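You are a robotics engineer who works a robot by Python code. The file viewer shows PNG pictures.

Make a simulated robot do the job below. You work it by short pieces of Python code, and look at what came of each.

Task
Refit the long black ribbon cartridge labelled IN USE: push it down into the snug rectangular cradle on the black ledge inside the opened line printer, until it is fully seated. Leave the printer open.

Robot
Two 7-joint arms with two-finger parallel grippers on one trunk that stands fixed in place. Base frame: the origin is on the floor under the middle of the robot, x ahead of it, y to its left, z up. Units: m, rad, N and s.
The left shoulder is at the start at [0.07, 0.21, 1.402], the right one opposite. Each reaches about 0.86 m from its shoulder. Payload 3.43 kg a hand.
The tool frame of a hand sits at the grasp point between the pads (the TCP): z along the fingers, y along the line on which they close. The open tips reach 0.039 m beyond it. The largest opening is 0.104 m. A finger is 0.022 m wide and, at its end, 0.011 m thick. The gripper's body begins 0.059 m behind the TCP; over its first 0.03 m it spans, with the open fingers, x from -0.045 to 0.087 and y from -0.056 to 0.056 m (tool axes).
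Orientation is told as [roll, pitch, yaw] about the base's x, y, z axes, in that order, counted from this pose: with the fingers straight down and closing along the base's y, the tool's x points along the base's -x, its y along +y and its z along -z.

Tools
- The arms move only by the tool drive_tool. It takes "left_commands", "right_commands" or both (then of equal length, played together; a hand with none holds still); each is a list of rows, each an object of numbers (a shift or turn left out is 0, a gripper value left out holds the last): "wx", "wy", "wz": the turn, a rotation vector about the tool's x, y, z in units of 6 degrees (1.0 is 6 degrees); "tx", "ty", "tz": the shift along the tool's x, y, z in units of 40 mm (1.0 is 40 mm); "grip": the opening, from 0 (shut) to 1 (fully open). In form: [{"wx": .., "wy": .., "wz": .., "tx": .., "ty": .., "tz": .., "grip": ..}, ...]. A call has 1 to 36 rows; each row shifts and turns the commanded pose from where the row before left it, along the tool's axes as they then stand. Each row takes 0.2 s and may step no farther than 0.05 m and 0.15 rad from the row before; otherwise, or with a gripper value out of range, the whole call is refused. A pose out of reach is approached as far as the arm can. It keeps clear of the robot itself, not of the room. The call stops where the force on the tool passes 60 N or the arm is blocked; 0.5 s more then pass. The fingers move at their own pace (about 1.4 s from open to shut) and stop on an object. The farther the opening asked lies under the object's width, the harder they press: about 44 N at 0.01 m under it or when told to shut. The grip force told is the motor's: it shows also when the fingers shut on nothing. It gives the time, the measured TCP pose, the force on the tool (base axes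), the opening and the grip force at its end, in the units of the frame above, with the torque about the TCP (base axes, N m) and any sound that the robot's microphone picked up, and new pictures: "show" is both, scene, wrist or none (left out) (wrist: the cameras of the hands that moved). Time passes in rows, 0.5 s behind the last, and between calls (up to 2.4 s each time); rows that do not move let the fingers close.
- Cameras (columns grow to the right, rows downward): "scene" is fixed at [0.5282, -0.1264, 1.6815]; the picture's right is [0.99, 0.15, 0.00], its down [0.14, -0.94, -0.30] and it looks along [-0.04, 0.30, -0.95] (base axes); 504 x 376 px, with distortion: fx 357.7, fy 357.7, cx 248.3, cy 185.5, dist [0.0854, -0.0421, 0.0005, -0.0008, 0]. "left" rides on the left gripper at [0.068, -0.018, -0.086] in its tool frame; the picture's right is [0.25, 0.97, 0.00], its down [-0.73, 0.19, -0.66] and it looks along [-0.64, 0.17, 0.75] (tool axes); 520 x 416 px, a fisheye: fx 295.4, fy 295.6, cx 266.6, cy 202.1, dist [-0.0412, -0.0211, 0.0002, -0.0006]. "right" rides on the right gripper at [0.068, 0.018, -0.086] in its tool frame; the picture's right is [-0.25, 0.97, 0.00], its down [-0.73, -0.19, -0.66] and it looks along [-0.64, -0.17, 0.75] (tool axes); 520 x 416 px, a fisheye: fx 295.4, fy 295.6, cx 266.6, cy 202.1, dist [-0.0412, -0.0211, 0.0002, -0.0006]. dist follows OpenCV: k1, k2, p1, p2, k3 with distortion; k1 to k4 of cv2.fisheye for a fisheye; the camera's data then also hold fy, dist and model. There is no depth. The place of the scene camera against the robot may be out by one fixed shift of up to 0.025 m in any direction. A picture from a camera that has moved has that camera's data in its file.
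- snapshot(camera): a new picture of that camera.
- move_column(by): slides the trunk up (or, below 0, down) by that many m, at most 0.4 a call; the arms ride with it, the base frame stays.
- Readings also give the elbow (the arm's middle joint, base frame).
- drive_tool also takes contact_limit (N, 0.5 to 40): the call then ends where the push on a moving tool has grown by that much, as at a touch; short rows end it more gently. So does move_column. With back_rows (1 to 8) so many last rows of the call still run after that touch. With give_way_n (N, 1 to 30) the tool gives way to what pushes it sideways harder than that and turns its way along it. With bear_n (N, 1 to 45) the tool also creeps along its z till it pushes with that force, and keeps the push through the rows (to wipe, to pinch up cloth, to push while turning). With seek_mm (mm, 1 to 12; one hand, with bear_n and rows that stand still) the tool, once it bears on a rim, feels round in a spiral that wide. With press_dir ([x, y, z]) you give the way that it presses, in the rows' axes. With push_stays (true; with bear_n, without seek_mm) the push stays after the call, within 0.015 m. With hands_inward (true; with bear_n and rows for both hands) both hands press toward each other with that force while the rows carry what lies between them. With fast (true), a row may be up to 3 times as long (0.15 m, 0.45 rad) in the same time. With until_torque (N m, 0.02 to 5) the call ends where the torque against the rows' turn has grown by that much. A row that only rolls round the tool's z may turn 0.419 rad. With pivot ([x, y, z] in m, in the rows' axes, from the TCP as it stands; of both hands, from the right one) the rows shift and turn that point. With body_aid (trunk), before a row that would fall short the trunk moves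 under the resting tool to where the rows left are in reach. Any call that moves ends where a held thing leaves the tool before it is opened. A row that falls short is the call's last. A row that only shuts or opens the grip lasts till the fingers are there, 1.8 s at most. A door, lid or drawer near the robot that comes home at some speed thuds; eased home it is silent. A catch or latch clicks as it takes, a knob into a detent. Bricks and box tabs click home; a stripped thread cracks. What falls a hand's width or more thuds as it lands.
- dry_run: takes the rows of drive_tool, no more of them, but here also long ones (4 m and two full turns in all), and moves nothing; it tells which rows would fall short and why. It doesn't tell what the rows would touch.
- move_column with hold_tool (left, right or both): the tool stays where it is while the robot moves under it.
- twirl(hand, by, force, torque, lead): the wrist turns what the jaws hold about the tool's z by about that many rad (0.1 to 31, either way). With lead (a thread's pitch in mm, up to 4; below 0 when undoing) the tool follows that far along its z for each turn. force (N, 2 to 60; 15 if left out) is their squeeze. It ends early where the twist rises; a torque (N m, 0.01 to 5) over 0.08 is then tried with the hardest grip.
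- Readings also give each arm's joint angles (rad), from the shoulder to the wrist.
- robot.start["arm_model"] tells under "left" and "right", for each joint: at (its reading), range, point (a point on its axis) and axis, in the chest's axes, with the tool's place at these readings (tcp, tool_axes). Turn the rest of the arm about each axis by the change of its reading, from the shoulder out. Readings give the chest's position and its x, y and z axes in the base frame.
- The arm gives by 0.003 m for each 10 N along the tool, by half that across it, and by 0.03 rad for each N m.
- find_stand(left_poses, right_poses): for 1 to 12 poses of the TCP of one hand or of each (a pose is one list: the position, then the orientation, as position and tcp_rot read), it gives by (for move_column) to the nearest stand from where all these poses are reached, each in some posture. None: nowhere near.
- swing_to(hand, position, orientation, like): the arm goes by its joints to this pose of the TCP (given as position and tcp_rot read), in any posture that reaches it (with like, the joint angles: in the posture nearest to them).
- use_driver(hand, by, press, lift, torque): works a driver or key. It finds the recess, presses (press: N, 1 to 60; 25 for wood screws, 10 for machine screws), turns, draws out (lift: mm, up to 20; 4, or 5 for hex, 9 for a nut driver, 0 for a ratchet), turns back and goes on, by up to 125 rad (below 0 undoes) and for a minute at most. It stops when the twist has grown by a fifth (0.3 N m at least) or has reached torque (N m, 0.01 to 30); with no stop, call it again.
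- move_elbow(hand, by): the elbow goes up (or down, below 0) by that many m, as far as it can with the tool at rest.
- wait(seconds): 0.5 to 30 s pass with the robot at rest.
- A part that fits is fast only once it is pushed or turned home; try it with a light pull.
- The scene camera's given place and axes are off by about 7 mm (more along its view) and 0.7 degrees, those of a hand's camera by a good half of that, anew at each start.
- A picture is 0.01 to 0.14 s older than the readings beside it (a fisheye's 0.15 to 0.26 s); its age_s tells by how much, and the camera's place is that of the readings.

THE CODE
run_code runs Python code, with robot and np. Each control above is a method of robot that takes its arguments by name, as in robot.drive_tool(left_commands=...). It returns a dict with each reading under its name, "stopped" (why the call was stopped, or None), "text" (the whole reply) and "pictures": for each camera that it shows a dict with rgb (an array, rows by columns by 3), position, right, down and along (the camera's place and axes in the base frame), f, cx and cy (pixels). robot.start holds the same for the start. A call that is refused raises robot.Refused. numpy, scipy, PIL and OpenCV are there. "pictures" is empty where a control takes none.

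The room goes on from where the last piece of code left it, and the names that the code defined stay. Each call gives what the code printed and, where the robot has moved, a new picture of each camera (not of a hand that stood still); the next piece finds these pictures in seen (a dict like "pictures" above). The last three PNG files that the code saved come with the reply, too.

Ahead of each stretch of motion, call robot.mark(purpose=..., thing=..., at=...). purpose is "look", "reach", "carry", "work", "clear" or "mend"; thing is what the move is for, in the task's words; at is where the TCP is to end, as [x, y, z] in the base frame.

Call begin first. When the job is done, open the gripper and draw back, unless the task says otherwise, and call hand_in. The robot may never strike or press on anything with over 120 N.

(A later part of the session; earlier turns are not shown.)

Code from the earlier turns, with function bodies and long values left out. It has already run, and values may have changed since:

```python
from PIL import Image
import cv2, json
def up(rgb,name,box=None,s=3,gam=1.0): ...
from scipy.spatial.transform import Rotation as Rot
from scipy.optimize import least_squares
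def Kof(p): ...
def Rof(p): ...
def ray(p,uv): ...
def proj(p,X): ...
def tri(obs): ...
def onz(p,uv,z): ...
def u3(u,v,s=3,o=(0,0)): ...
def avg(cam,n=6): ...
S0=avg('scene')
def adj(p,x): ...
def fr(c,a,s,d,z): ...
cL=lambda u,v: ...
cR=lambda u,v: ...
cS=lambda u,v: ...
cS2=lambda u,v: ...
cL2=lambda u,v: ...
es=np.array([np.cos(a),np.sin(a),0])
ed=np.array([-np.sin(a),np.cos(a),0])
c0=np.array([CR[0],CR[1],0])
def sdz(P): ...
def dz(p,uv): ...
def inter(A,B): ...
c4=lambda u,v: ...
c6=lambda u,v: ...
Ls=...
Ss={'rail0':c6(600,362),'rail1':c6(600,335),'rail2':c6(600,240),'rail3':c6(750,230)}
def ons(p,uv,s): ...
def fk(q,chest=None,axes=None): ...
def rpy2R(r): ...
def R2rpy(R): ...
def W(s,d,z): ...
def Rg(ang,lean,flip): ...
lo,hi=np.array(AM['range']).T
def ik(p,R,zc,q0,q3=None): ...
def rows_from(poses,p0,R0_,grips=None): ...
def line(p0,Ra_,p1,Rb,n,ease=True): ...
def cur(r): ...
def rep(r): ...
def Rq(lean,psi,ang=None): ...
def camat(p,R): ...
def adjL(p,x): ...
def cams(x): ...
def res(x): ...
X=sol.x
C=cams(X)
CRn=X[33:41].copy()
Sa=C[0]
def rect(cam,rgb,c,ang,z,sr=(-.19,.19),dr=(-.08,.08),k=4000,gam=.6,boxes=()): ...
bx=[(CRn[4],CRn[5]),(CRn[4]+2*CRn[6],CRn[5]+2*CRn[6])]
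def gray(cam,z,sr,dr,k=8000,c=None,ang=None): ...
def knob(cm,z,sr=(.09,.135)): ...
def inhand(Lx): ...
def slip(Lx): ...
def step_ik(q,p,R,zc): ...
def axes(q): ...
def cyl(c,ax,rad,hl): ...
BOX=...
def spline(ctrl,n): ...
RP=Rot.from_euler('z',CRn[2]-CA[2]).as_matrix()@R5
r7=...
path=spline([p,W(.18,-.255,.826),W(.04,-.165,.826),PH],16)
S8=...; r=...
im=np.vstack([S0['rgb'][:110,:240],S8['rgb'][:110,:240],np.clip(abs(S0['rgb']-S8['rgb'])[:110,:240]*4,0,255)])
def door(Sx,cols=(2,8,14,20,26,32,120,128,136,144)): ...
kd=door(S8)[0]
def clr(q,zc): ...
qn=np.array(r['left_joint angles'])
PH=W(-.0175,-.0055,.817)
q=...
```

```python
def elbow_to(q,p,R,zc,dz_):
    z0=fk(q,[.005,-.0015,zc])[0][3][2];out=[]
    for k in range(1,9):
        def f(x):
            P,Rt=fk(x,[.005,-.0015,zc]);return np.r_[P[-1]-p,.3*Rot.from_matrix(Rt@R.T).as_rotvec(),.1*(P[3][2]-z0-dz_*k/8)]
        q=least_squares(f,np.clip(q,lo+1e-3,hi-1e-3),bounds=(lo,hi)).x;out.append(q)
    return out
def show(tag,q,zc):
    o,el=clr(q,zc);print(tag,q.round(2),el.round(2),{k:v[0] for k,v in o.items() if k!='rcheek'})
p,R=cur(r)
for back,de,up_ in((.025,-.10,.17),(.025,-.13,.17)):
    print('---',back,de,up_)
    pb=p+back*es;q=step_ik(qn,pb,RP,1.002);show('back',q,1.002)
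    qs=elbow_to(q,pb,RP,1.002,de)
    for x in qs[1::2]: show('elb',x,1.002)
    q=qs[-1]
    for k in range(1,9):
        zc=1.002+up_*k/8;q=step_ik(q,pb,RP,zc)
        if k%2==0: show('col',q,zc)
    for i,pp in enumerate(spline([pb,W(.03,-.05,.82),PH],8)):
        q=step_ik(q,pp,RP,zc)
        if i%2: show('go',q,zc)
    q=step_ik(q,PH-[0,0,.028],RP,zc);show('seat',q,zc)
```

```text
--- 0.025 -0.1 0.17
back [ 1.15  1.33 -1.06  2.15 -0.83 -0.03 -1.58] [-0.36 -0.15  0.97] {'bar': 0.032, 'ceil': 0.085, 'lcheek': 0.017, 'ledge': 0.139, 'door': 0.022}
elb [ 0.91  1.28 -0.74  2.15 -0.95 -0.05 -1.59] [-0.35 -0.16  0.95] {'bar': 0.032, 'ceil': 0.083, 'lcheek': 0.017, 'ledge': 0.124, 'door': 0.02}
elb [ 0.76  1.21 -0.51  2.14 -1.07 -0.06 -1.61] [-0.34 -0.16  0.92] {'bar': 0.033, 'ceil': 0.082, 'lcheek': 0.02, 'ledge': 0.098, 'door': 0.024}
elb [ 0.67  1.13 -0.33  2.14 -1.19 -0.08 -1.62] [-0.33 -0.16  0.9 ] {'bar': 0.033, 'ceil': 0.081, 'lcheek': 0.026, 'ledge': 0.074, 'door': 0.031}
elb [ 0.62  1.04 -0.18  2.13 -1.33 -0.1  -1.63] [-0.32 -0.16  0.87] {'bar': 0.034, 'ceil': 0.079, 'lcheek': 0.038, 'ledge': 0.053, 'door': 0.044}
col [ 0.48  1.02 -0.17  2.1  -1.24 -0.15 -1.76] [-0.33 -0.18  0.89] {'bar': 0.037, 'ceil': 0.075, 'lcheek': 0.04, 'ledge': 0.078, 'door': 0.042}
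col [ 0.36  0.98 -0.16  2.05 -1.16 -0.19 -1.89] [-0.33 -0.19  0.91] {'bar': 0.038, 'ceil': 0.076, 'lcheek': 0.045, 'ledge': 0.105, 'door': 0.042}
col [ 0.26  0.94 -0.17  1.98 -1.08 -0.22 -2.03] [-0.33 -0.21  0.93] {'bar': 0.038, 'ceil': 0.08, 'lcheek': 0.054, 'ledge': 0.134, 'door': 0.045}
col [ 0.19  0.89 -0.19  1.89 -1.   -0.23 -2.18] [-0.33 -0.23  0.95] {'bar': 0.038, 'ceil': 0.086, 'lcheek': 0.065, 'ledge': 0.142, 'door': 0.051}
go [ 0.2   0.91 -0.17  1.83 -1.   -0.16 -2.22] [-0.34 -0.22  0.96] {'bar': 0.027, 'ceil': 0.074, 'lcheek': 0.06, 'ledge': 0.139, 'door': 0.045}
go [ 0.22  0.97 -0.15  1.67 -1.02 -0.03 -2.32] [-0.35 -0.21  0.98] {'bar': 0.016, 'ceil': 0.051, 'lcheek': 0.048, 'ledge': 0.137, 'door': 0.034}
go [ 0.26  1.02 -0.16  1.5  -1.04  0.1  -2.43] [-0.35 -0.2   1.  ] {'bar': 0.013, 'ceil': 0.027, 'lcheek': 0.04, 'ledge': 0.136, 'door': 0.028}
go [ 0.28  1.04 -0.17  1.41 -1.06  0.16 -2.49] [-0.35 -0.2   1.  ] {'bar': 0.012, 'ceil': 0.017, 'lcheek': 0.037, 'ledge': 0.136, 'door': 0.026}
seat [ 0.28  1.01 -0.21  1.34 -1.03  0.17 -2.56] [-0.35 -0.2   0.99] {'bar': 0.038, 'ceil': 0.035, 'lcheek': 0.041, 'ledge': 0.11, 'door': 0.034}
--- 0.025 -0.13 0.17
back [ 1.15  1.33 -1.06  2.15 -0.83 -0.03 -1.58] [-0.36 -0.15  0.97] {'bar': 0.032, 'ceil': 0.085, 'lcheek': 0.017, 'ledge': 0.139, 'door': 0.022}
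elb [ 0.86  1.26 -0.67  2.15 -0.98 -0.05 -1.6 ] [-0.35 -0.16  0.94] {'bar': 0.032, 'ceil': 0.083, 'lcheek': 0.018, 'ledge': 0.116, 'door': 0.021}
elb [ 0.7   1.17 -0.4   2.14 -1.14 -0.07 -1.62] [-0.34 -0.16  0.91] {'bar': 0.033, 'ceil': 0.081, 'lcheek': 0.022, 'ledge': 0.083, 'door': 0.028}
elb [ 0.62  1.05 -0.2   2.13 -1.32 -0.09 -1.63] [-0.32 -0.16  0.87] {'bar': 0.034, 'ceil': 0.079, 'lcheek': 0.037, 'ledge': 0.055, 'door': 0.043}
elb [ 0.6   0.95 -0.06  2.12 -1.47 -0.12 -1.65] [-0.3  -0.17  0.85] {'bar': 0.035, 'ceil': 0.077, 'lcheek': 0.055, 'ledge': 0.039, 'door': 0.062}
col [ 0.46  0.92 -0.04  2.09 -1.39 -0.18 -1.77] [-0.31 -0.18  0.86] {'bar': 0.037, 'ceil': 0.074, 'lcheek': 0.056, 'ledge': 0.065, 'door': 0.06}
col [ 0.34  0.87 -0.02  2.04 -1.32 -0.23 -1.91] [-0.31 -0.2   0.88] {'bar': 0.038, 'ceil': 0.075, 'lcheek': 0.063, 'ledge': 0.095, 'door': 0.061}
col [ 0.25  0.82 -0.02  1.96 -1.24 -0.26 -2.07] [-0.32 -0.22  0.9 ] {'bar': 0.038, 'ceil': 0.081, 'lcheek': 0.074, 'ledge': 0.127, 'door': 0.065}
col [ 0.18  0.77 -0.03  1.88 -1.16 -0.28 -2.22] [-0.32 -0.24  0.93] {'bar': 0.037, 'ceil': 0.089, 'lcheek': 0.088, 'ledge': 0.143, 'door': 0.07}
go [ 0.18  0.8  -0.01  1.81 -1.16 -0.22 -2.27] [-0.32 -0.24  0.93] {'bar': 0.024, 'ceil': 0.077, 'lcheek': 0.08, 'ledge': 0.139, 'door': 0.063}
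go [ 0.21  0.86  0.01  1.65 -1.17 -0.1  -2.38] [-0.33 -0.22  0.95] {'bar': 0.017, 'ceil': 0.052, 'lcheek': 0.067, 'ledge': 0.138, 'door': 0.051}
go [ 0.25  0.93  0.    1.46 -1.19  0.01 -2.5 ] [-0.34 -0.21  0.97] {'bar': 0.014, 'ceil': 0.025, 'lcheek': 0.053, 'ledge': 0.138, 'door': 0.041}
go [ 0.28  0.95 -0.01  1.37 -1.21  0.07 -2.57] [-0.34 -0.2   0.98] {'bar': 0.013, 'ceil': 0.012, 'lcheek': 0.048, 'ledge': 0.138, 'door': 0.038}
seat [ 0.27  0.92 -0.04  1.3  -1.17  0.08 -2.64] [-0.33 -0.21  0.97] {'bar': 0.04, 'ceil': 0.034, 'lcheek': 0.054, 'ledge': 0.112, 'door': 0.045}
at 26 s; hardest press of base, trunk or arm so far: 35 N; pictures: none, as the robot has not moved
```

```python
def bik(q,p,R,zc):
    def f(x):
        P,Rt=fk(x,[.005,-.0015,zc]);return np.r_[P[-1]-p,.3*Rot.from_matrix(Rt@R.T).as_rotvec(),.003*(x-q)]
    return least_squares(f,np.clip(q,lo+.031,hi-.031),bounds=(lo+.03,hi-.03)).x
for back,up_,de in((.03,.19,-.17),(.03,-.28,0),(.03,-.28,.03)):
    print('---',back,up_,de)
    pb=p+back*es;q=step_ik(qn,pb,RP,1.002);show('back',q,1.002)
    for k in range(1,13):
        zc=1.002+up_*k/12;q=bik(q,pb,RP,zc)
        if k%3==0: show('col',q,zc)
    if de:
        qs=elbow_to(q,pb,RP,zc,de)
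        for x in qs[1::2]: show('elb',x,zc)
        q=qs[-1]
    for i,pp in enumerate(spline([pb,W(.03,-.06,.818),PH],8)):
        q=bik(q,pp,RP,zc)
        if i%2: show('go',q,zc)
    q=bik(q,PH-[0,0,.028],RP,zc);show('seat',q,zc)
```

```text
--- 0.03 0.19 -0.17
back [ 1.15  1.31 -1.06  2.15 -0.84 -0.04 -1.57] [-0.35 -0.15  0.97] {'bar': 0.032, 'ceil': 0.084, 'lcheek': 0.019, 'ledge': 0.139, 'door': 0.025}
col [ 1.03  1.31 -1.11  2.11 -0.71 -0.09 -1.69] [-0.35 -0.16  1.  ] {'bar': 0.015, 'ceil': 0.079, 'lcheek': 0.023, 'ledge': 0.139, 'door': 0.028}
col [ 0.92  1.28 -1.17  2.06 -0.58 -0.12 -1.8 ] [-0.35 -0.16  1.03] {'bar': 0.004, 'ceil': 0.078, 'lcheek': 0.028, 'ledge': 0.139, 'door': 0.035}
col [ 0.83  1.24 -1.21  1.98 -0.46 -0.12 -1.91] [-0.35 -0.16  1.06] {'bar': 0.002, 'ceil': 0.079, 'lcheek': 0.036, 'ledge': 0.139, 'door': 0.038}
col [ 0.75  1.19 -1.25  1.88 -0.35 -0.11 -2.01] [-0.34 -0.16  1.08] {'bar': 0.002, 'ceil': 0.081, 'lcheek': 0.046, 'ledge': 0.14, 'door': 0.044}
elb [ 0.43  1.11 -0.77  1.87 -0.57 -0.14 -2.09] [-0.35 -0.19  1.04] {'bar': 0.023, 'ceil': 0.083, 'lcheek': 0.039, 'ledge': 0.141, 'door': 0.044}
elb [ 0.25  0.98 -0.42  1.86 -0.79 -0.18 -2.18] [-0.34 -0.21  1.  ] {'bar': 0.037, 'ceil': 0.086, 'lcheek': 0.052, 'ledge': 0.142, 'door': 0.045}
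elb [ 0.18  0.81 -0.15  1.84 -1.02 -0.25 -2.26] [-0.32 -0.24  0.95] {'bar': 0.037, 'ceil': 0.091, 'lcheek': 0.081, 'ledge': 0.143, 'door': 0.064}
elb [ 0.17  0.61  0.12  1.8  -1.3  -0.36 -2.36] [-0.28 -0.27  0.91] {'bar': 0.033, 'ceil': 0.097, 'lcheek': 0.129, 'ledge': 0.145, 'door': 0.109}
go [ 0.17  0.64  0.15  1.74 -1.31 -0.31 -2.4 ] [-0.29 -0.26  0.92] {'bar': 0.026, 'ceil': 0.084, 'lcheek': 0.118, 'ledge': 0.141, 'door': 0.1}
go [ 0.2   0.71  0.18  1.57 -1.32 -0.21 -2.51] [-0.3  -0.24  0.94] {'bar': 0.023, 'ceil': 0.055, 'lcheek': 0.098, 'ledge': 0.139, 'door': 0.082}
go [ 0.25  0.79  0.17  1.38 -1.33 -0.1  -2.64] [-0.31 -0.23  0.96] {'bar': 0.019, 'ceil': 0.021, 'lcheek': 0.078, 'ledge': 0.14, 'door': 0.067}
go [ 0.29  0.83  0.15  1.27 -1.34 -0.06 -2.71] [-0.31 -0.21  0.97] {'bar': 0.018, 'ceil': 0.01, 'lcheek': 0.07, 'ledge': 0.141, 'door': 0.062}
seat [ 0.29  0.81  0.11  1.19 -1.3  -0.05 -2.8 ] [-0.31 -0.22  0.97] {'bar': 0.045, 'ceil': 0.035, 'lcheek': 0.076, 'ledge': 0.115, 'door': 0.069}
--- 0.03 -0.28 0
back [ 1.15  1.31 -1.06  2.15 -0.84 -0.04 -1.57] [-0.35 -0.15  0.97] {'bar': 0.032, 'ceil': 0.084, 'lcheek': 0.019, 'ledge': 0.139, 'door': 0.025}
col [ 1.34  1.29 -0.98  2.15 -1.04  0.06 -1.43] [-0.34 -0.15  0.92] {'bar': 0.025, 'ceil': 0.096, 'lcheek': 0.023, 'ledge': 0.098, 'door': 0.026}
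col [ 1.54  1.22 -0.92  2.1  -1.23  0.17 -1.34] [-0.32 -0.14  0.88] {'bar': 0.027, 'ceil': 0.109, 'lcheek': 0.029, 'ledge': 0.049, 'door': 0.036}
col [ 1.74  1.13 -0.9   1.98 -1.41  0.27 -1.31] [-0.3  -0.13  0.84] {'bar': 0.034, 'ceil': 0.115, 'lcheek': 0.05, 'ledge': 0.014, 'door': 0.056}
col [ 2.09  1.07 -1.15  1.82 -1.44  0.39 -1.33] [-0.29 -0.14  0.83] {'bar': 0.043, 'ceil': 0.121, 'lcheek': 0.06, 'ledge': 0.009, 'door': 0.067}
go [ 2.12  1.1  -1.21  1.76 -1.44  0.42 -1.42] [-0.3  -0.15  0.83] {'bar': 0.031, 'ceil': 0.103, 'lcheek': 0.052, 'ledge': 0.008, 'door': 0.058}
go [ 2.23  1.15 -1.39  1.6  -1.44  0.49 -1.62] [-0.32 -0.16  0.83] {'bar': 0.028, 'ceil': 0.066, 'lcheek': 0.045, 'ledge': 0.015, 'door': 0.045}
go [ 2.39  1.16 -1.66  1.41 -1.44  0.59 -1.83] [-0.33 -0.17  0.84] {'bar': 0.028, 'ceil': 0.035, 'lcheek': 0.049, 'ledge': 0.032, 'door': 0.042}
go [ 2.47  1.14 -1.8   1.31 -1.44  0.65 -1.94] [-0.33 -0.17  0.85] {'bar': 0.026, 'ceil': 0.023, 'lcheek': 0.052, 'ledge': 0.044, 'door': 0.046}
seat [ 2.42  1.21 -1.79  1.41 -1.37  0.62 -1.9 ] [-0.35 -0.17  0.83] {'bar': 0.055, 'ceil': 0.049, 'lcheek': 0.041, 'ledge': 0.025, 'door': 0.034}
--- 0.03 -0.28 0.03
back [ 1.15  1.31 -1.06  2.15 -0.84 -0.04 -1.57] [-0.35 -0.15  0.97] {'bar': 0.032, 'ceil': 0.084, 'lcheek': 0.019, 'ledge': 0.139, 'door': 0.025}
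col [ 1.34  1.29 -0.98  2.15 -1.04  0.06 -1.43] [-0.34 -0.15  0.92] {'bar': 0.025, 'ceil': 0.096, 'lcheek': 0.023, 'ledge': 0.098, 'door': 0.026}
col [ 1.54  1.22 -0.92  2.1  -1.23  0.17 -1.34] [-0.32 -0.14  0.88] {'bar': 0.027, 'ceil': 0.109, 'lcheek': 0.029, 'ledge': 0.049, 'door': 0.036}
col [ 1.74  1.13 -0.9   1.98 -1.41  0.27 -1.31] [-0.3  -0.13  0.84] {'bar': 0.034, 'ceil': 0.115, 'lcheek': 0.05, 'ledge': 0.014, 'door': 0.056}
col [ 2.09  1.07 -1.15  1.82 -1.44  0.39 -1.33] [-0.29 -0.14  0.83] {'bar': 0.043, 'ceil': 0.121, 'lcheek': 0.06, 'ledge': 0.009, 'door': 0.067}
elb [ 2.16  1.08 -1.27  1.83 -1.37  0.41 -1.31] [-0.3  -0.15  0.84] {'bar': 0.045, 'ceil': 0.122, 'lcheek': 0.057, 'ledge': 0.016, 'door': 0.063}
elb [ 2.24  1.09 -1.39  1.83 -1.31  0.43 -1.3 ] [-0.3  -0.15  0.84] {'bar': 0.047, 'ceil': 0.123, 'lcheek': 0.057, 'ledge': 0.025, 'door': 0.06}
elb [ 2.32  1.1  -1.51  1.84 -1.25  0.45 -1.29] [-0.31 -0.16  0.85] {'bar': 0.049, 'ceil': 0.125, 'lcheek': 0.057, 'ledge': 0.034, 'door': 0.057}
elb [ 2.4   1.1  -1.62  1.85 -1.19  0.47 -1.27] [-0.32 -0.16  0.86] {'bar': 0.051, 'ceil': 0.125, 'lcheek': 0.059, 'ledge': 0.044, 'door': 0.056}
go [ 2.41  1.13 -1.65  1.79 -1.22  0.5  -1.36] [-0.32 -0.17  0.85] {'bar': 0.037, 'ceil': 0.105, 'lcheek': 0.055, 'ledge': 0.04, 'door': 0.049}
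go [ 2.43  1.16 -1.7   1.63 -1.29  0.56 -1.57] [-0.34 -0.17  0.85] {'bar': 0.028, 'ceil': 0.071, 'lcheek': 0.049, 'ledge': 0.037, 'door': 0.041}
go [ 2.46  1.16 -1.78  1.43 -1.38  0.62 -1.81] [-0.34 -0.17  0.85] {'bar': 0.027, 'ceil': 0.037, 'lcheek': 0.049, 'ledge': 0.041, 'door': 0.042}
go [ 2.48  1.14 -1.82  1.31 -1.42  0.66 -1.93] [-0.33 -0.17  0.85] {'bar': 0.026, 'ceil': 0.023, 'lcheek': 0.052, 'ledge': 0.046, 'door': 0.046}
seat [ 2.44  1.21 -1.81  1.41 -1.36  0.63 -1.89] [-0.35 -0.17  0.83] {'bar': 0.055, 'ceil': 0.049, 'lcheek': 0.04, 'ledge': 0.027, 'door': 0.034}
at 26 s; hardest press of base, trunk or arm so far: 35 N; pictures: none, as the robot has not moved
```

```python
A1=dz(C[3],u3(585,1228,7,(400,220)));A0=dz(C[1],Ls['bar0']);A2=dz(Sa,Ss['rail0'])
print('bar edge',inter(A1,A0),inter(A1,A2),inter(A0,A2))
p,R=cur(r);pb=p+.03*es
robot.mark(purpose='mend',thing='ribbon cartridge labelled IN USE',at=pb.tolist())
r=robot.drive_tool(left_commands=rows_from(line(p,R,pb,RP,3),p,R));rep(r)
if r['stopped'] is None:
    r=robot.move_elbow(hand='left',by=-0.115);rep(r);show('elb',np.array(r['left_joint angles']),r['chest position'][2])
if r['stopped'] is None and r['left_elbow'][2]<.9:
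    r=robot.move_column(by=0.185,hold_tool='left');rep(r);show('col',np.array(r['left_joint angles']),r['chest position'][2])
print(r['text'][-420:])
L9=avg('left');r9=r;S9=avg('scene');slip(L9)
c9a=adjL(L9,X[6:12])
Image.fromarray(rect(c9a,L9['rgb'],CRn,CRn[2],CRn[3],boxes=bx,gam=.5)).save('a.png')
```

```text
bar edge [-0.0886  1.0697] [-0.0907  1.0694] [-0.0913  1.0706]
stopped None | tcp [ 0.0815 -0.1281  0.8218] rot [0.005, 0.873, 2.365] F [0.5, 0.4, -2.4] T [0.06, 0.01, 0.03] w 0.0801 41.8
 q [1.148, 1.312, -1.054, 2.15, -0.841, -0.044, -1.573] chest [0.0032, 0.0008, 1.0019] el [-0.354 -0.151  0.968] j5 [-0.132 -0.126  1.   ] j6 [-0.074 -0.13   0.951]
stopped None | tcp [ 0.0823 -0.1264  0.8215] rot [0.005, 0.873, 2.367] F [0.5, 0.6, -2.4] T [0.0, 0.05, 0.02] w 0.0801 41.7
 q [0.616, 0.963, -0.105, 2.122, -1.435, -0.124, -1.639] chest [0.0034, 0.0007, 1.0022] el [-0.299 -0.162  0.852] j5 [-0.133 -0.12   0.998] j6 [-0.075 -0.129  0.951]
elb [ 0.62  0.96 -0.1   2.12 -1.44 -0.12 -1.64] [-0.3  -0.16  0.85] {'bar': 0.035, 'ceil': 0.078, 'lcheek': 0.054, 'ledge': 0.041, 'door': 0.062}
stopped None | tcp [ 0.0822 -0.1272  0.8204] rot [0.003, 0.873, 2.365] F [0.2, -0.1, -3.0] T [0.03, 0.01, 0.0] w 0.0801 42.0
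 q [0.171, 0.77, -0.082, 1.841, -1.091, -0.276, -2.272] chest [0.0039, 0.0014, 1.1878] el [-0.317 -0.242  0.94 ] j5 [-0.139 -0.113  0.987] j6 [-0.074 -0.128  0.951]
col [ 0.17  0.77 -0.08  1.84 -1.09 -0.28 -2.27] [-0.32 -0.24  0.94] {'bar': 0.037, 'ceil': 0.092, 'lcheek': 0.09, 'ledge': 0.143, 'door': 0.072}
ht_torque: [0.0, 0.01, -0.01]
right_grip_width: 0.1041
right_finger_force: 0.0
right_joint angles: [0.794, 1.073, -1.107, 1.665, -1.356, -0.363, 2.039]
right_elbow: [0.2168, -0.5108, 1.0617]
trunk travel left (down, up): [-0.682, 0.258]
chest position: [0.0039, 0.0014, 1.1878]
chest axes: [[1.0, 0.0, -0.0031], [0.0, 1.0, 0.0002], [0.0031, -0.0002, 1.0]]
hardest press of base, trunk or arm so far: 35 N
stops so far: 1
 slip cc 0.995 mm(s,-d) [ 0.05 -0.02] [0.9992 0.0012 0.0016 0.9989]
 slip cc 0.964 mm(s,-d) [0.41 0.6 ] [1. 0. 0. 1.]
at 32 s; hardest press of base, trunk or arm so far: 35 N; pictures: scene, right, left, a.png
```

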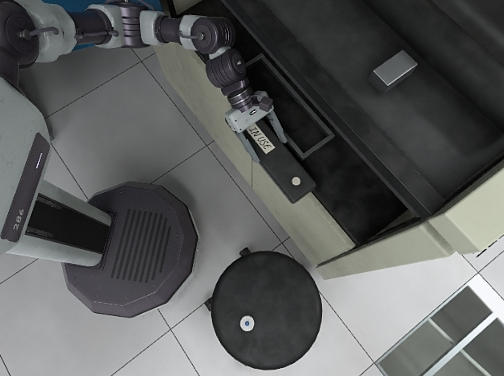

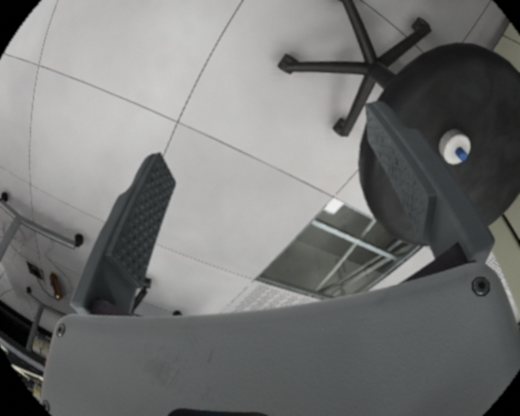

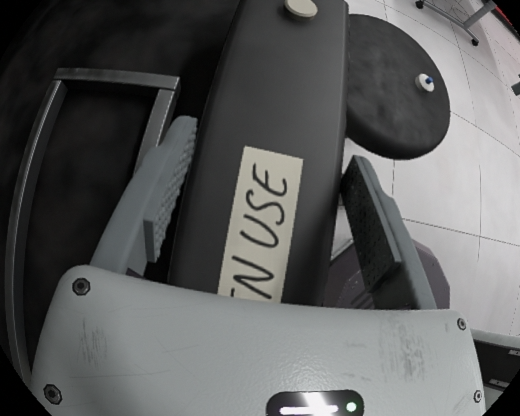

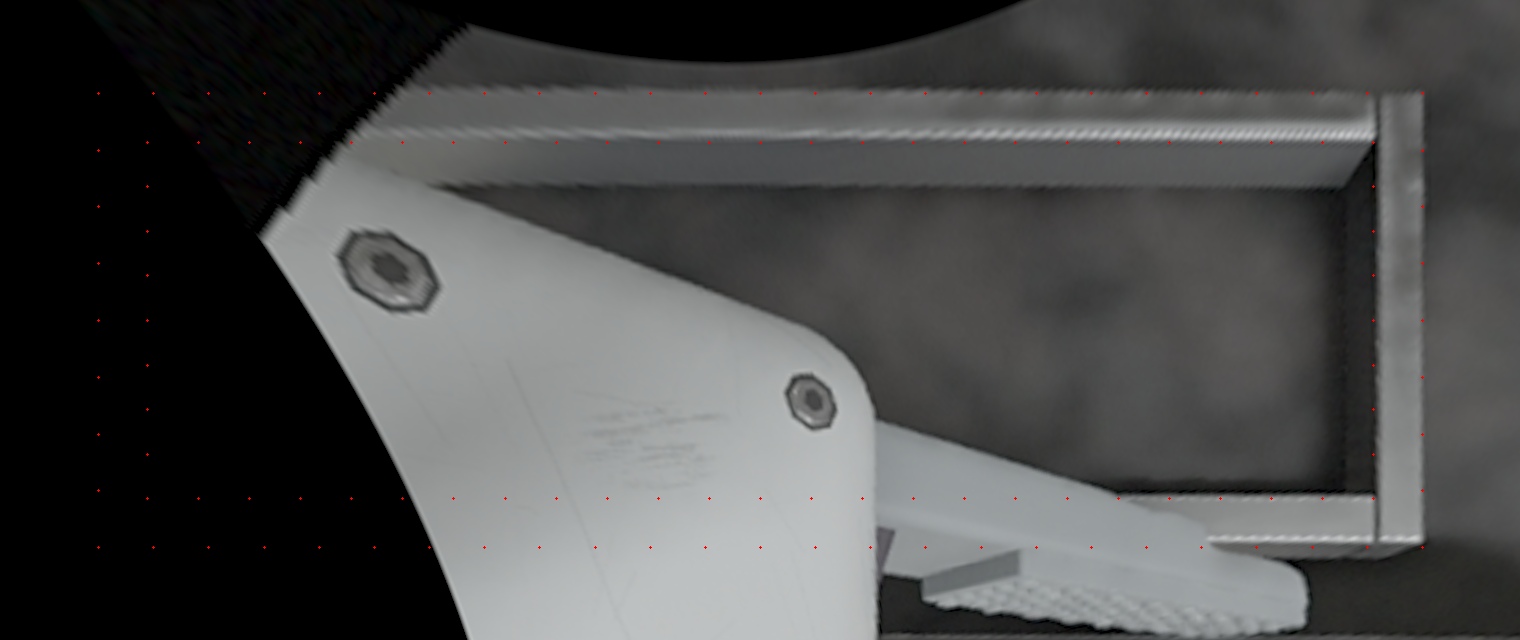

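```python
q=np.array(r['left_joint angles']);zc=r['chest position'][2]
P,_=fk(q,r['chest position'],r['chest axes']);A=axes(q)
im=cv2.resize(S9['rgb'][:170,80:310].astype(np.uint8),None,fx=6,fy=6,interpolation=cv2.INTER_CUBIC)
for i,rad,hl in((3,.046,.058),(4,.035,.045),(5,.035,.045)):
    pts=cyl(P[i],A[i],rad,hl);pts=np.r_[pts[:16],pts[-16:]]
    for u,v in proj(Sa,pts): cv2.circle(im,(int((u-80+.5)*6),int((v+.5)*6)),3,(255,0,0),-1)
Image.fromarray(im).save('a.png')
BOX['bar']=([-.6,-.092,1.07],[.6,.5,1.13]);BOX.pop('ceil',None)
p,R=cur(r);PH=W(-.0188,-.004,.816)
for de in(0,-.03,-.045):
    x=elbow_to(q,p,RP,zc,de)[-1] if de else q
    for i,pp in enumerate(spline([p,W(.03,-.06,.817),PH],8)):
        x=bik(x,pp,RP,zc)
        if i in(3,7): show('go %.3f'%de,x,zc)
    show('seat',bik(x,PH-[0,0,.028],RP,zc),zc)
```

```text
go 0.000 [ 0.19  0.87 -0.04  1.62 -1.11 -0.08 -2.42] [-0.33 -0.23  0.97] {'bar': 0.024, 'lcheek': 0.068, 'ledge': 0.136, 'door': 0.05}
go 0.000 [ 0.28  0.96 -0.07  1.33 -1.15  0.1  -2.6 ] [-0.34 -0.21  1.  ] {'bar': 0.018, 'lcheek': 0.048, 'ledge': 0.138, 'door': 0.038}
seat [ 0.28  0.93 -0.11  1.25 -1.12  0.11 -2.67] [-0.33 -0.21  0.99] {'bar': 0.045, 'lcheek': 0.055, 'ledge': 0.111, 'door': 0.046}
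go -0.030 [ 0.2   0.73  0.16  1.58 -1.31 -0.19 -2.5 ] [-0.31 -0.24  0.94] {'bar': 0.029, 'lcheek': 0.094, 'ledge': 0.137, 'door': 0.079}
go -0.030 [ 0.29  0.84  0.13  1.27 -1.33 -0.04 -2.7 ] [-0.32 -0.21  0.97] {'bar': 0.023, 'lcheek': 0.067, 'ledge': 0.14, 'door': 0.059}
seat [ 0.29  0.82  0.1   1.19 -1.29 -0.03 -2.78] [-0.31 -0.22  0.97] {'bar': 0.05, 'lcheek': 0.073, 'ledge': 0.113, 'door': 0.066}
go -0.045 [ 0.23  0.64  0.28  1.55 -1.43 -0.28 -2.55] [-0.29 -0.25  0.92] {'bar': 0.034, 'lcheek': 0.114, 'ledge': 0.138, 'door': 0.102}
go -0.045 [ 0.31  0.78  0.25  1.23 -1.44 -0.14 -2.75] [-0.3  -0.22  0.96] {'bar': 0.028, 'lcheek': 0.08, 'ledge': 0.141, 'door': 0.076}
seat [ 0.31  0.76  0.22  1.15 -1.38 -0.13 -2.84] [-0.3  -0.22  0.96] {'bar': 0.056, 'lcheek': 0.086, 'ledge': 0.115, 'door': 0.081}
at 32 s; hardest press of base, trunk or arm so far: 35 N; pictures: a.png
```

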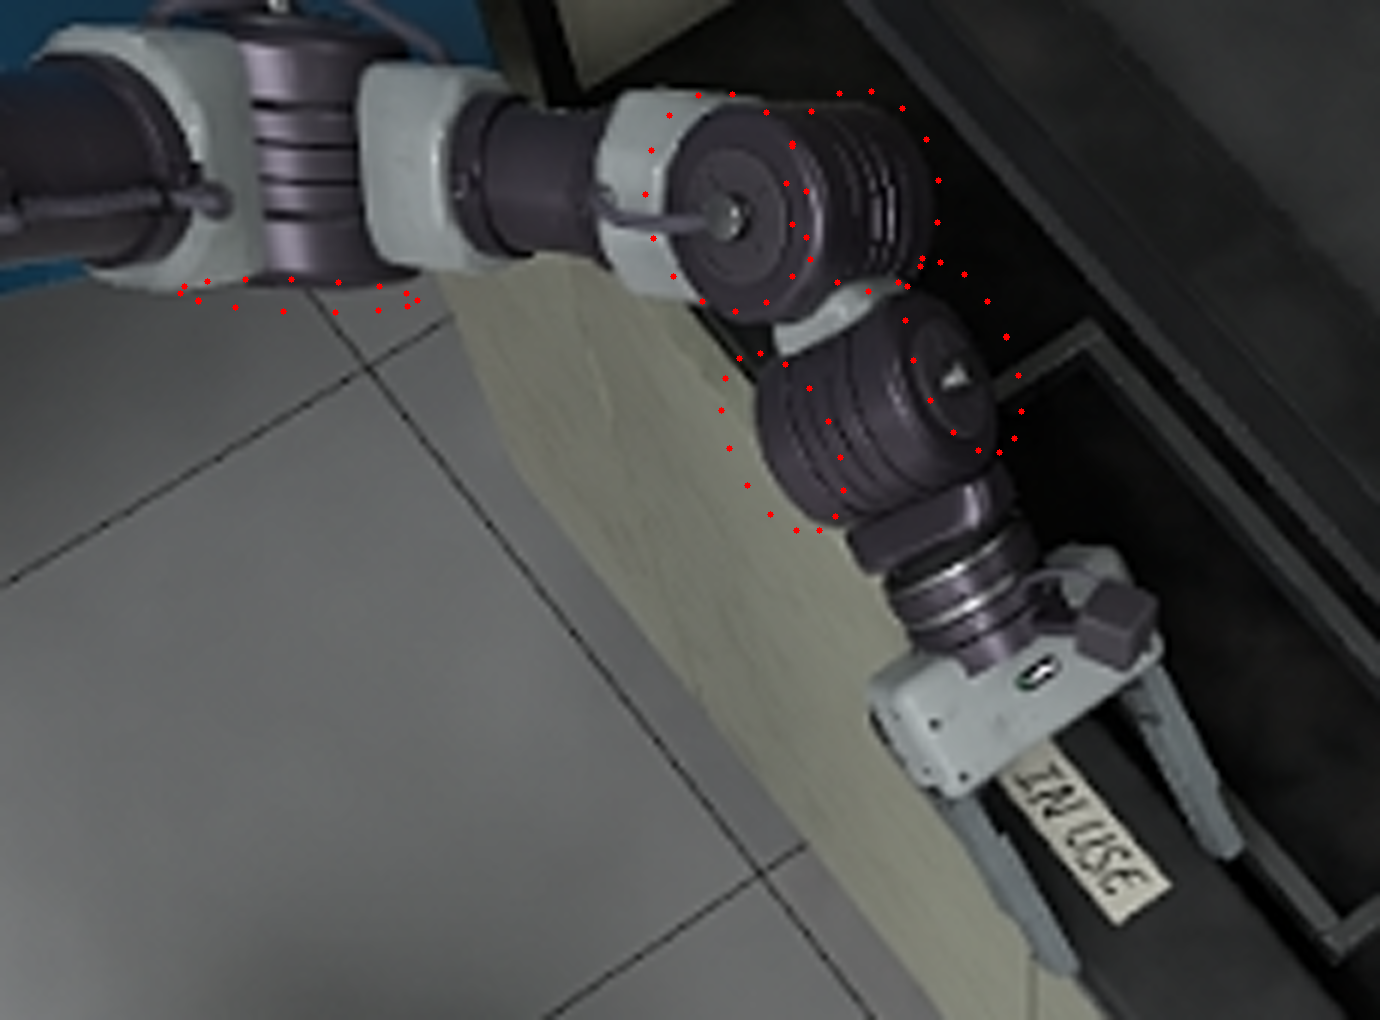

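```python
PH=W(-.0188,-.004,.818)
robot.mark(purpose='carry',thing='ribbon cartridge labelled IN USE',at=PH.tolist())
r=robot.move_elbow(hand='left',by=-0.033);rep(r)
p,R=cur(r)
rows=rows_from([(pp,RP) for pp in spline([p,W(.03,-.06,.8185),PH],13)],p,R)
d=robot.dry_run(left_commands=rows)['text'];print(d)
if 'every row' in d and r['stopped'] is None:
    r=robot.drive_tool(left_commands=rows);rep(r);show('hover',np.array(r['left_joint angles']),r['chest position'][2])
    L10=avg('left');r10=r;S10=avg('scene');slip(L10)
    c10=adjL(L10,X[6:12]);zt=r['left_position'][2]-.0198
    Image.fromarray(np.vstack([rect(c10,L10['rgb'],CRn,CRn[2],CRn[3],boxes=bx,gam=.5),rect(c10,L10['rgb'],CRn,CRn[2],zt,dr=(-.055,.055),boxes=[(.292,.078),(.014,.03)],gam=.5),rect(Sa,S10['rgb'],CRn,CRn[2],zt,dr=(-.09,.05),boxes=[(.292,.078),(.014,.03)],gam=.5)])).save('a.png')
```

```text
stopped None | tcp [ 0.0822 -0.1274  0.8209] rot [0.005, 0.876, 2.365] F [0.6, 0.0, -2.3] T [0.02, 0.0, 0.0] w 0.0801 42.4
 q [0.173, 0.613, 0.124, 1.817, -1.311, -0.36, -2.335] chest [0.0035, -0.0009, 1.1875] el [-0.285 -0.266  0.909] j5 [-0.14  -0.111  0.983] j6 [-0.074 -0.13   0.952]
every row is in reach
stopped None | tcp [-0.0186 -0.0039  0.8191] rot [-0.002, 0.866, 2.368] F [-0.1, 0.3, -2.4] T [0.03, 0.03, 0.0] w 0.0801 41.7
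 q [0.255, 0.944, -0.012, 1.361, -1.187, 0.063, -2.585] chest [0.0037, 0.0002, 1.1884] el [-0.34  -0.207  0.994] j5 [-0.228 -0.012  1.002] j6 [-0.173 -0.008  0.95 ]
hover [ 0.26  0.94 -0.01  1.36 -1.19  0.06 -2.58] [-0.34 -0.21  0.99] {'bar': 0.012, 'lcheek': 0.05, 'ledge': 0.144, 'door': 0.038}
 slip cc 0.992 mm(s,-d) [ 0.06 -0.04] [0.9991 0.0014 0.002  0.9983]
 slip cc 0.953 mm(s,-d) [0.59 1.  ] [1. 0. 0. 1.]
at 36 s; hardest press of base, trunk or arm so far: 35 N; pictures: scene, left, a.png
```

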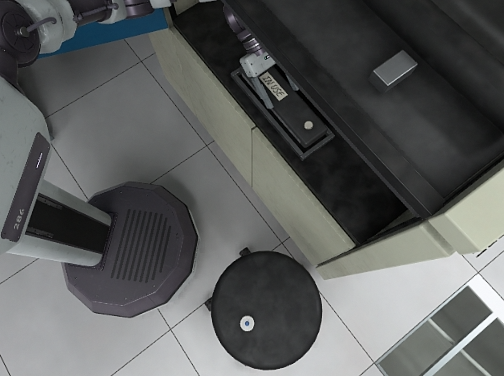

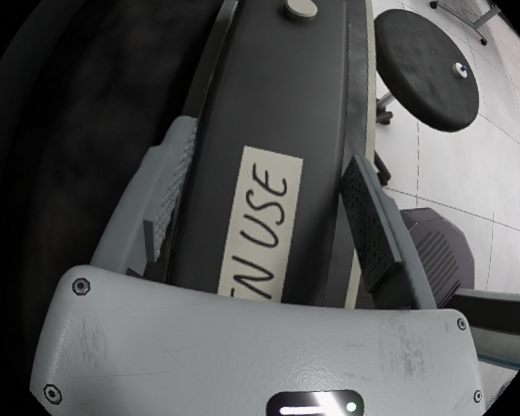

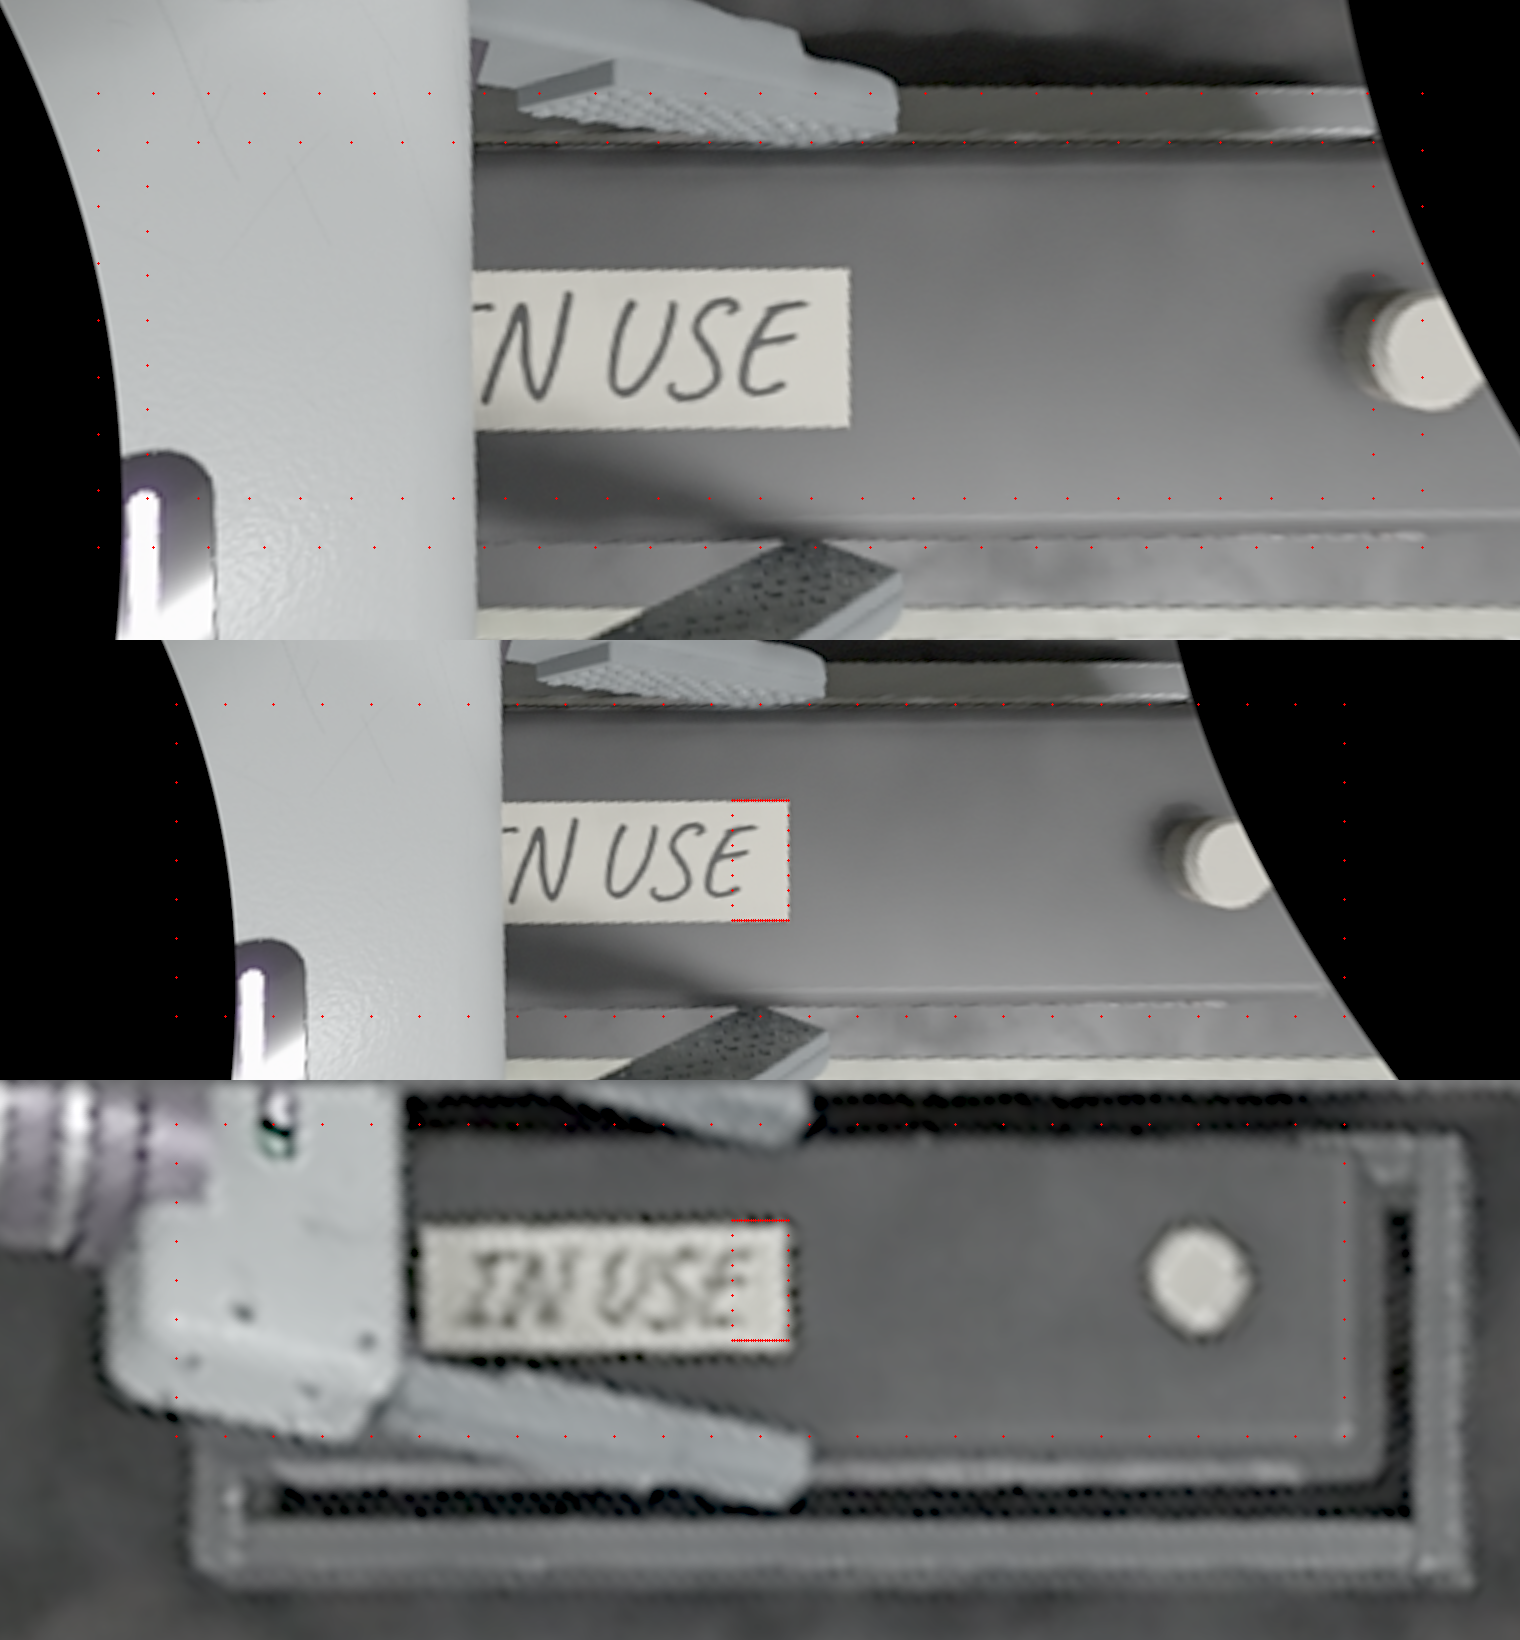

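```python
p,R=cur(r)
RI=rpy2R([0.002,0.872,2.3645]);print(Rot.from_matrix(RI@R.T).as_rotvec())
P_a=p+.0016*ed+[0,0,-.005]
poses=[(P_a,RI)]+[(np.r_[P_a[:2],z],RI) for z in np.arange(P_a[2]-.003,.7855,-.003)]
robot.mark(purpose='work',thing='ribbon cartridge into the cradle',at=np.r_[P_a[:2],.79].tolist())
r=robot.drive_tool(left_commands=rows_from(poses,p,R),contact_limit=6);rep(r);print(r['text'][-330:])
L11=avg('left');r11=r;S11=avg('scene');slip(L11)
def views(Lx,Sx,rr,name='a.png'):
    cm=adjL(Lx,X[6:12]);zt=rr['left_position'][2]-.0198
    Image.fromarray(np.vstack([rect(cm,Lx['rgb'],CRn,CRn[2],CRn[3],boxes=bx,gam=.5),rect(Sa,Sx['rgb'],CRn,CRn[2],zt,boxes=[(.292,.078),(.014,.03)],gam=.5)])).save(name)
views(L11,S11,r)
```

```text
[-0.006  -0.0025 -0.0066]
stopped stopped in row 10 (left hand): the force on the tool changed by as much as was asked; the commanded pose now lies on the row's line, as far along as the tool got | tcp [-0.0199 -0.0014  0.7898] rot [0.005, 0.876, 2.363] F [0.4, -0.4, -1.1] T [-0.1, -0.11, -0.01] w 0.0801 42.2
 q [0.272, 0.92, -0.073, 1.25, -1.147, 0.105, -2.686] chest [0.0035, 0.0, 1.1883] el [-0.332 -0.208  0.988] j5 [-0.229 -0.008  0.973] j6 [-0.176 -0.004  0.919]
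tion: [0.0035, 0.0, 1.1883]
chest axes: [[1.0, 0.0, -0.003], [0.0, 1.0, -0.0002], [0.003, 0.0002, 1.0]]
hardest press of base, trunk or arm so far: 35 N
stops so far: 1
stopped in row 10 (left hand): the force on the tool changed by as much as was asked; the commanded pose now lies on the row's line, as far along as the tool got
 slip cc 0.993 mm(s,-d) [ 0.07 -0.03] [0.9993 0.0017 0.0015 0.9987]
 slip cc 0.953 mm(s,-d) [0.37 0.85] [1. 0. 0. 1.]
at 39 s; hardest press of base, trunk or arm so far: 35 N; pictures: scene, left, a.png
```

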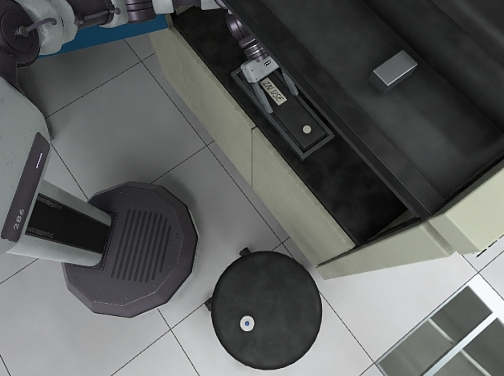

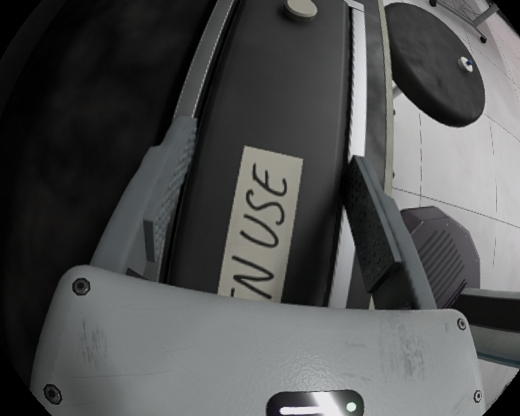

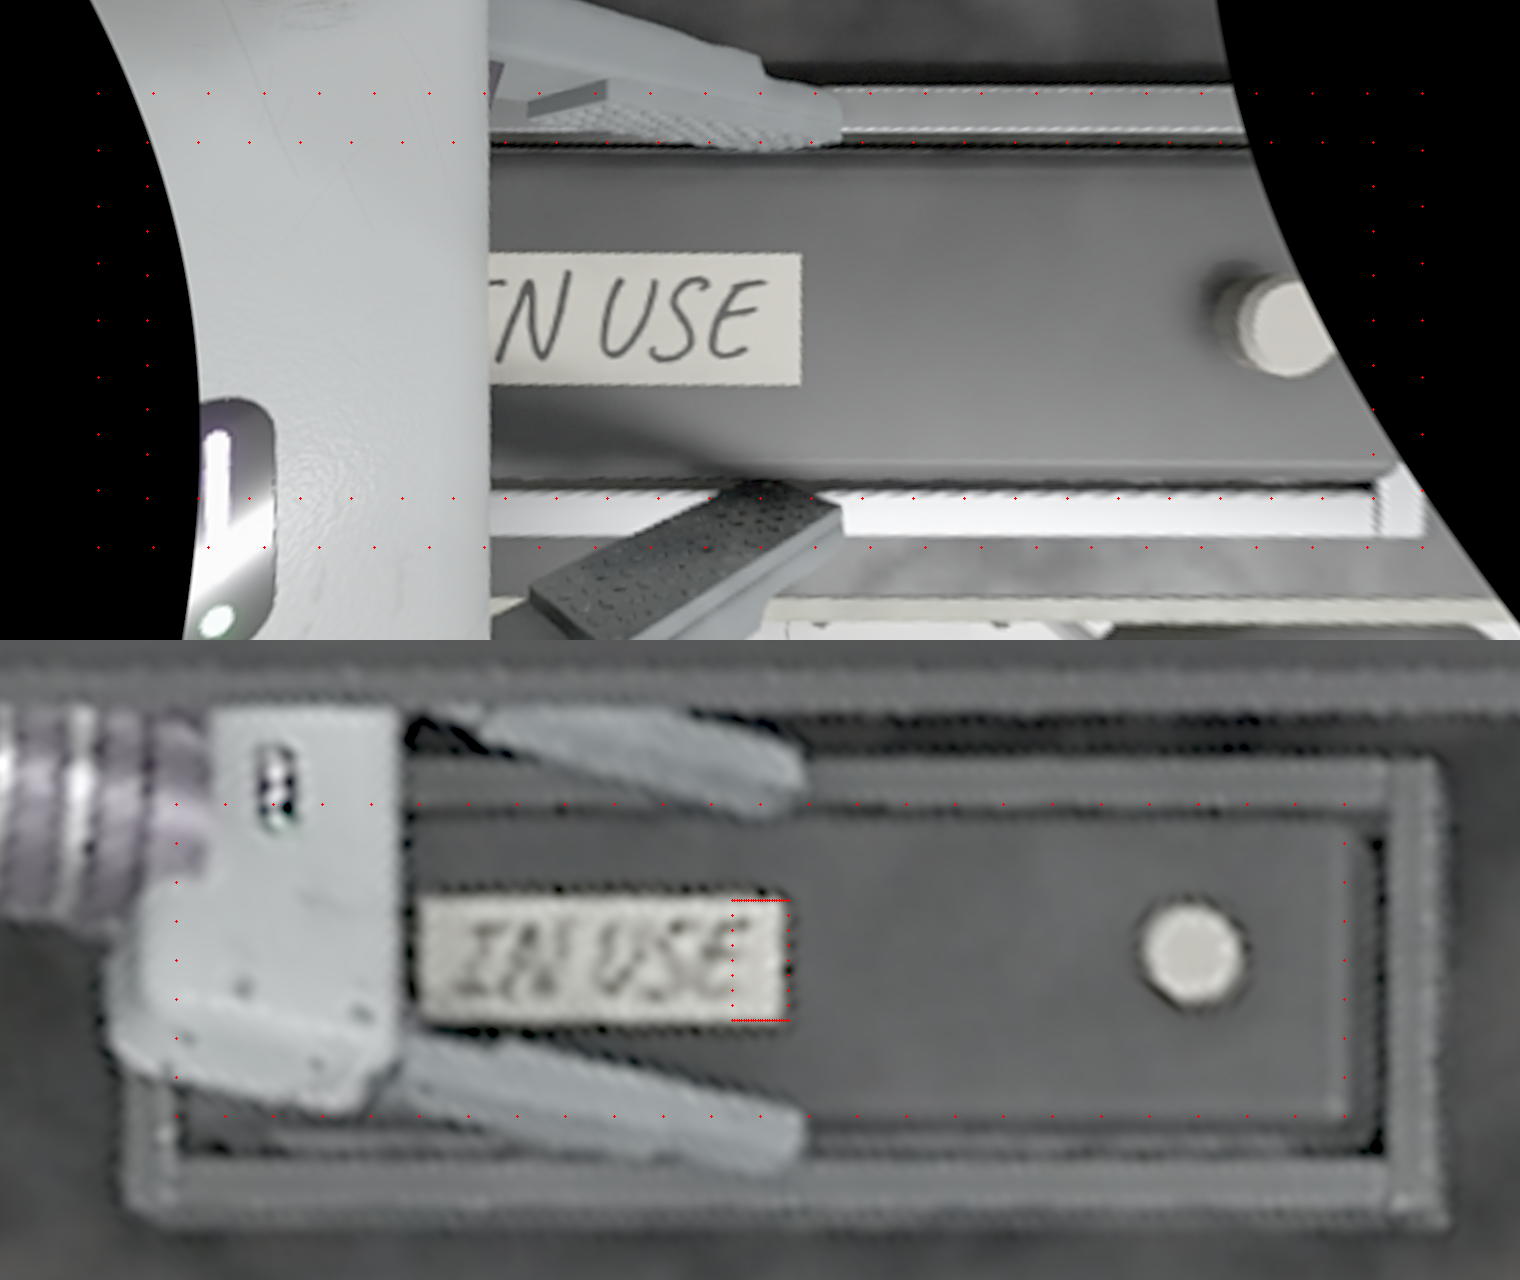

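```python
p,R=cur(r)
dn=(R.T@[0,0,-1.]).tolist()
robot.mark(purpose='work',thing='ribbon cartridge into the cradle',at=(p-[0,0,.002]).tolist())
r=robot.drive_tool(left_commands=[{'tz':0.0}]*7,bear_n=28,press_dir=dn);rep(r);print(r['text'])
L12=avg('left');r12=r;S12=avg('scene');slip(L12);views(L12,S12,r)
```

```text
stopped None | tcp [-0.0201 -0.0015  0.7894] rot [0.0, 0.887, 2.361] F [-3.8, -1.7, 25.1] T [-0.21, 0.15, 0.01] w 0.0801 41.8
 q [0.284, 0.918, -0.087, 1.218, -1.14, 0.126, -2.705] chest [0.0002, -0.0026, 1.1878] el [-0.33  -0.21   0.989] j5 [-0.231 -0.008  0.97 ] j6 [-0.178 -0.004  0.916]
time: 40.7
left_position: [0.5231, 0.418, 0.7894]
left_tcp_rot: [0.0, 0.887, 2.361]
left_contact_force: [-3.8, -1.7, 25.1]
left_mean force: [-1.7, -0.1, 19.8]
left_torque: [-0.21, 0.15, 0.01]
left_grip_width: 0.0801
left_finger_force: 41.8
left_joint angles: [0.284, 0.918, -0.087, 1.218, -1.14, 0.126, -2.705]
left_elbow: [0.1622, 0.4898, 0.9884]
right_position: [0.4066, -0.3969, 0.7354]
right_tcp_rot: [0.002, 0.002, 0.001]
right_contact_force: [0.5, 0.8, 0.5]
right_mean force: [0.08, 0.04, -0.16]
right_torque: [0.02, 0.0, -0.02]
right_grip_width: 0.1041
right_finger_force: 0.0
right_joint angles: [0.796, 1.07, -1.108, 1.658, -1.356, -0.361, 2.035]
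right_elbow: [0.2209, -0.5079, 1.0612]
left joints allow a turn about the tool's z of: [0.524, -5.934]
trunk travel left (down, up): [-0.683, 0.257]
chest position: [0.0002, -0.0026, 1.1878]
chest axes: [[1.0, 0.0001, 0.0], [-0.0001, 1.0, 0.0019], [0.0, -0.0019, 1.0]]
hardest press of base, trunk or arm so far: 35 N
stops so far: 1
 slip cc 0.993 mm(s,-d) [0.12 0.04] [ 1.0004  0.0016 -0.0005  1.0015]
 slip cc 0.948 mm(s,-d) [-0.72  0.48] [1. 0. 0. 1.]
at 41 s; hardest press of base, trunk or arm so far: 35 N; pictures: scene, a.png
```

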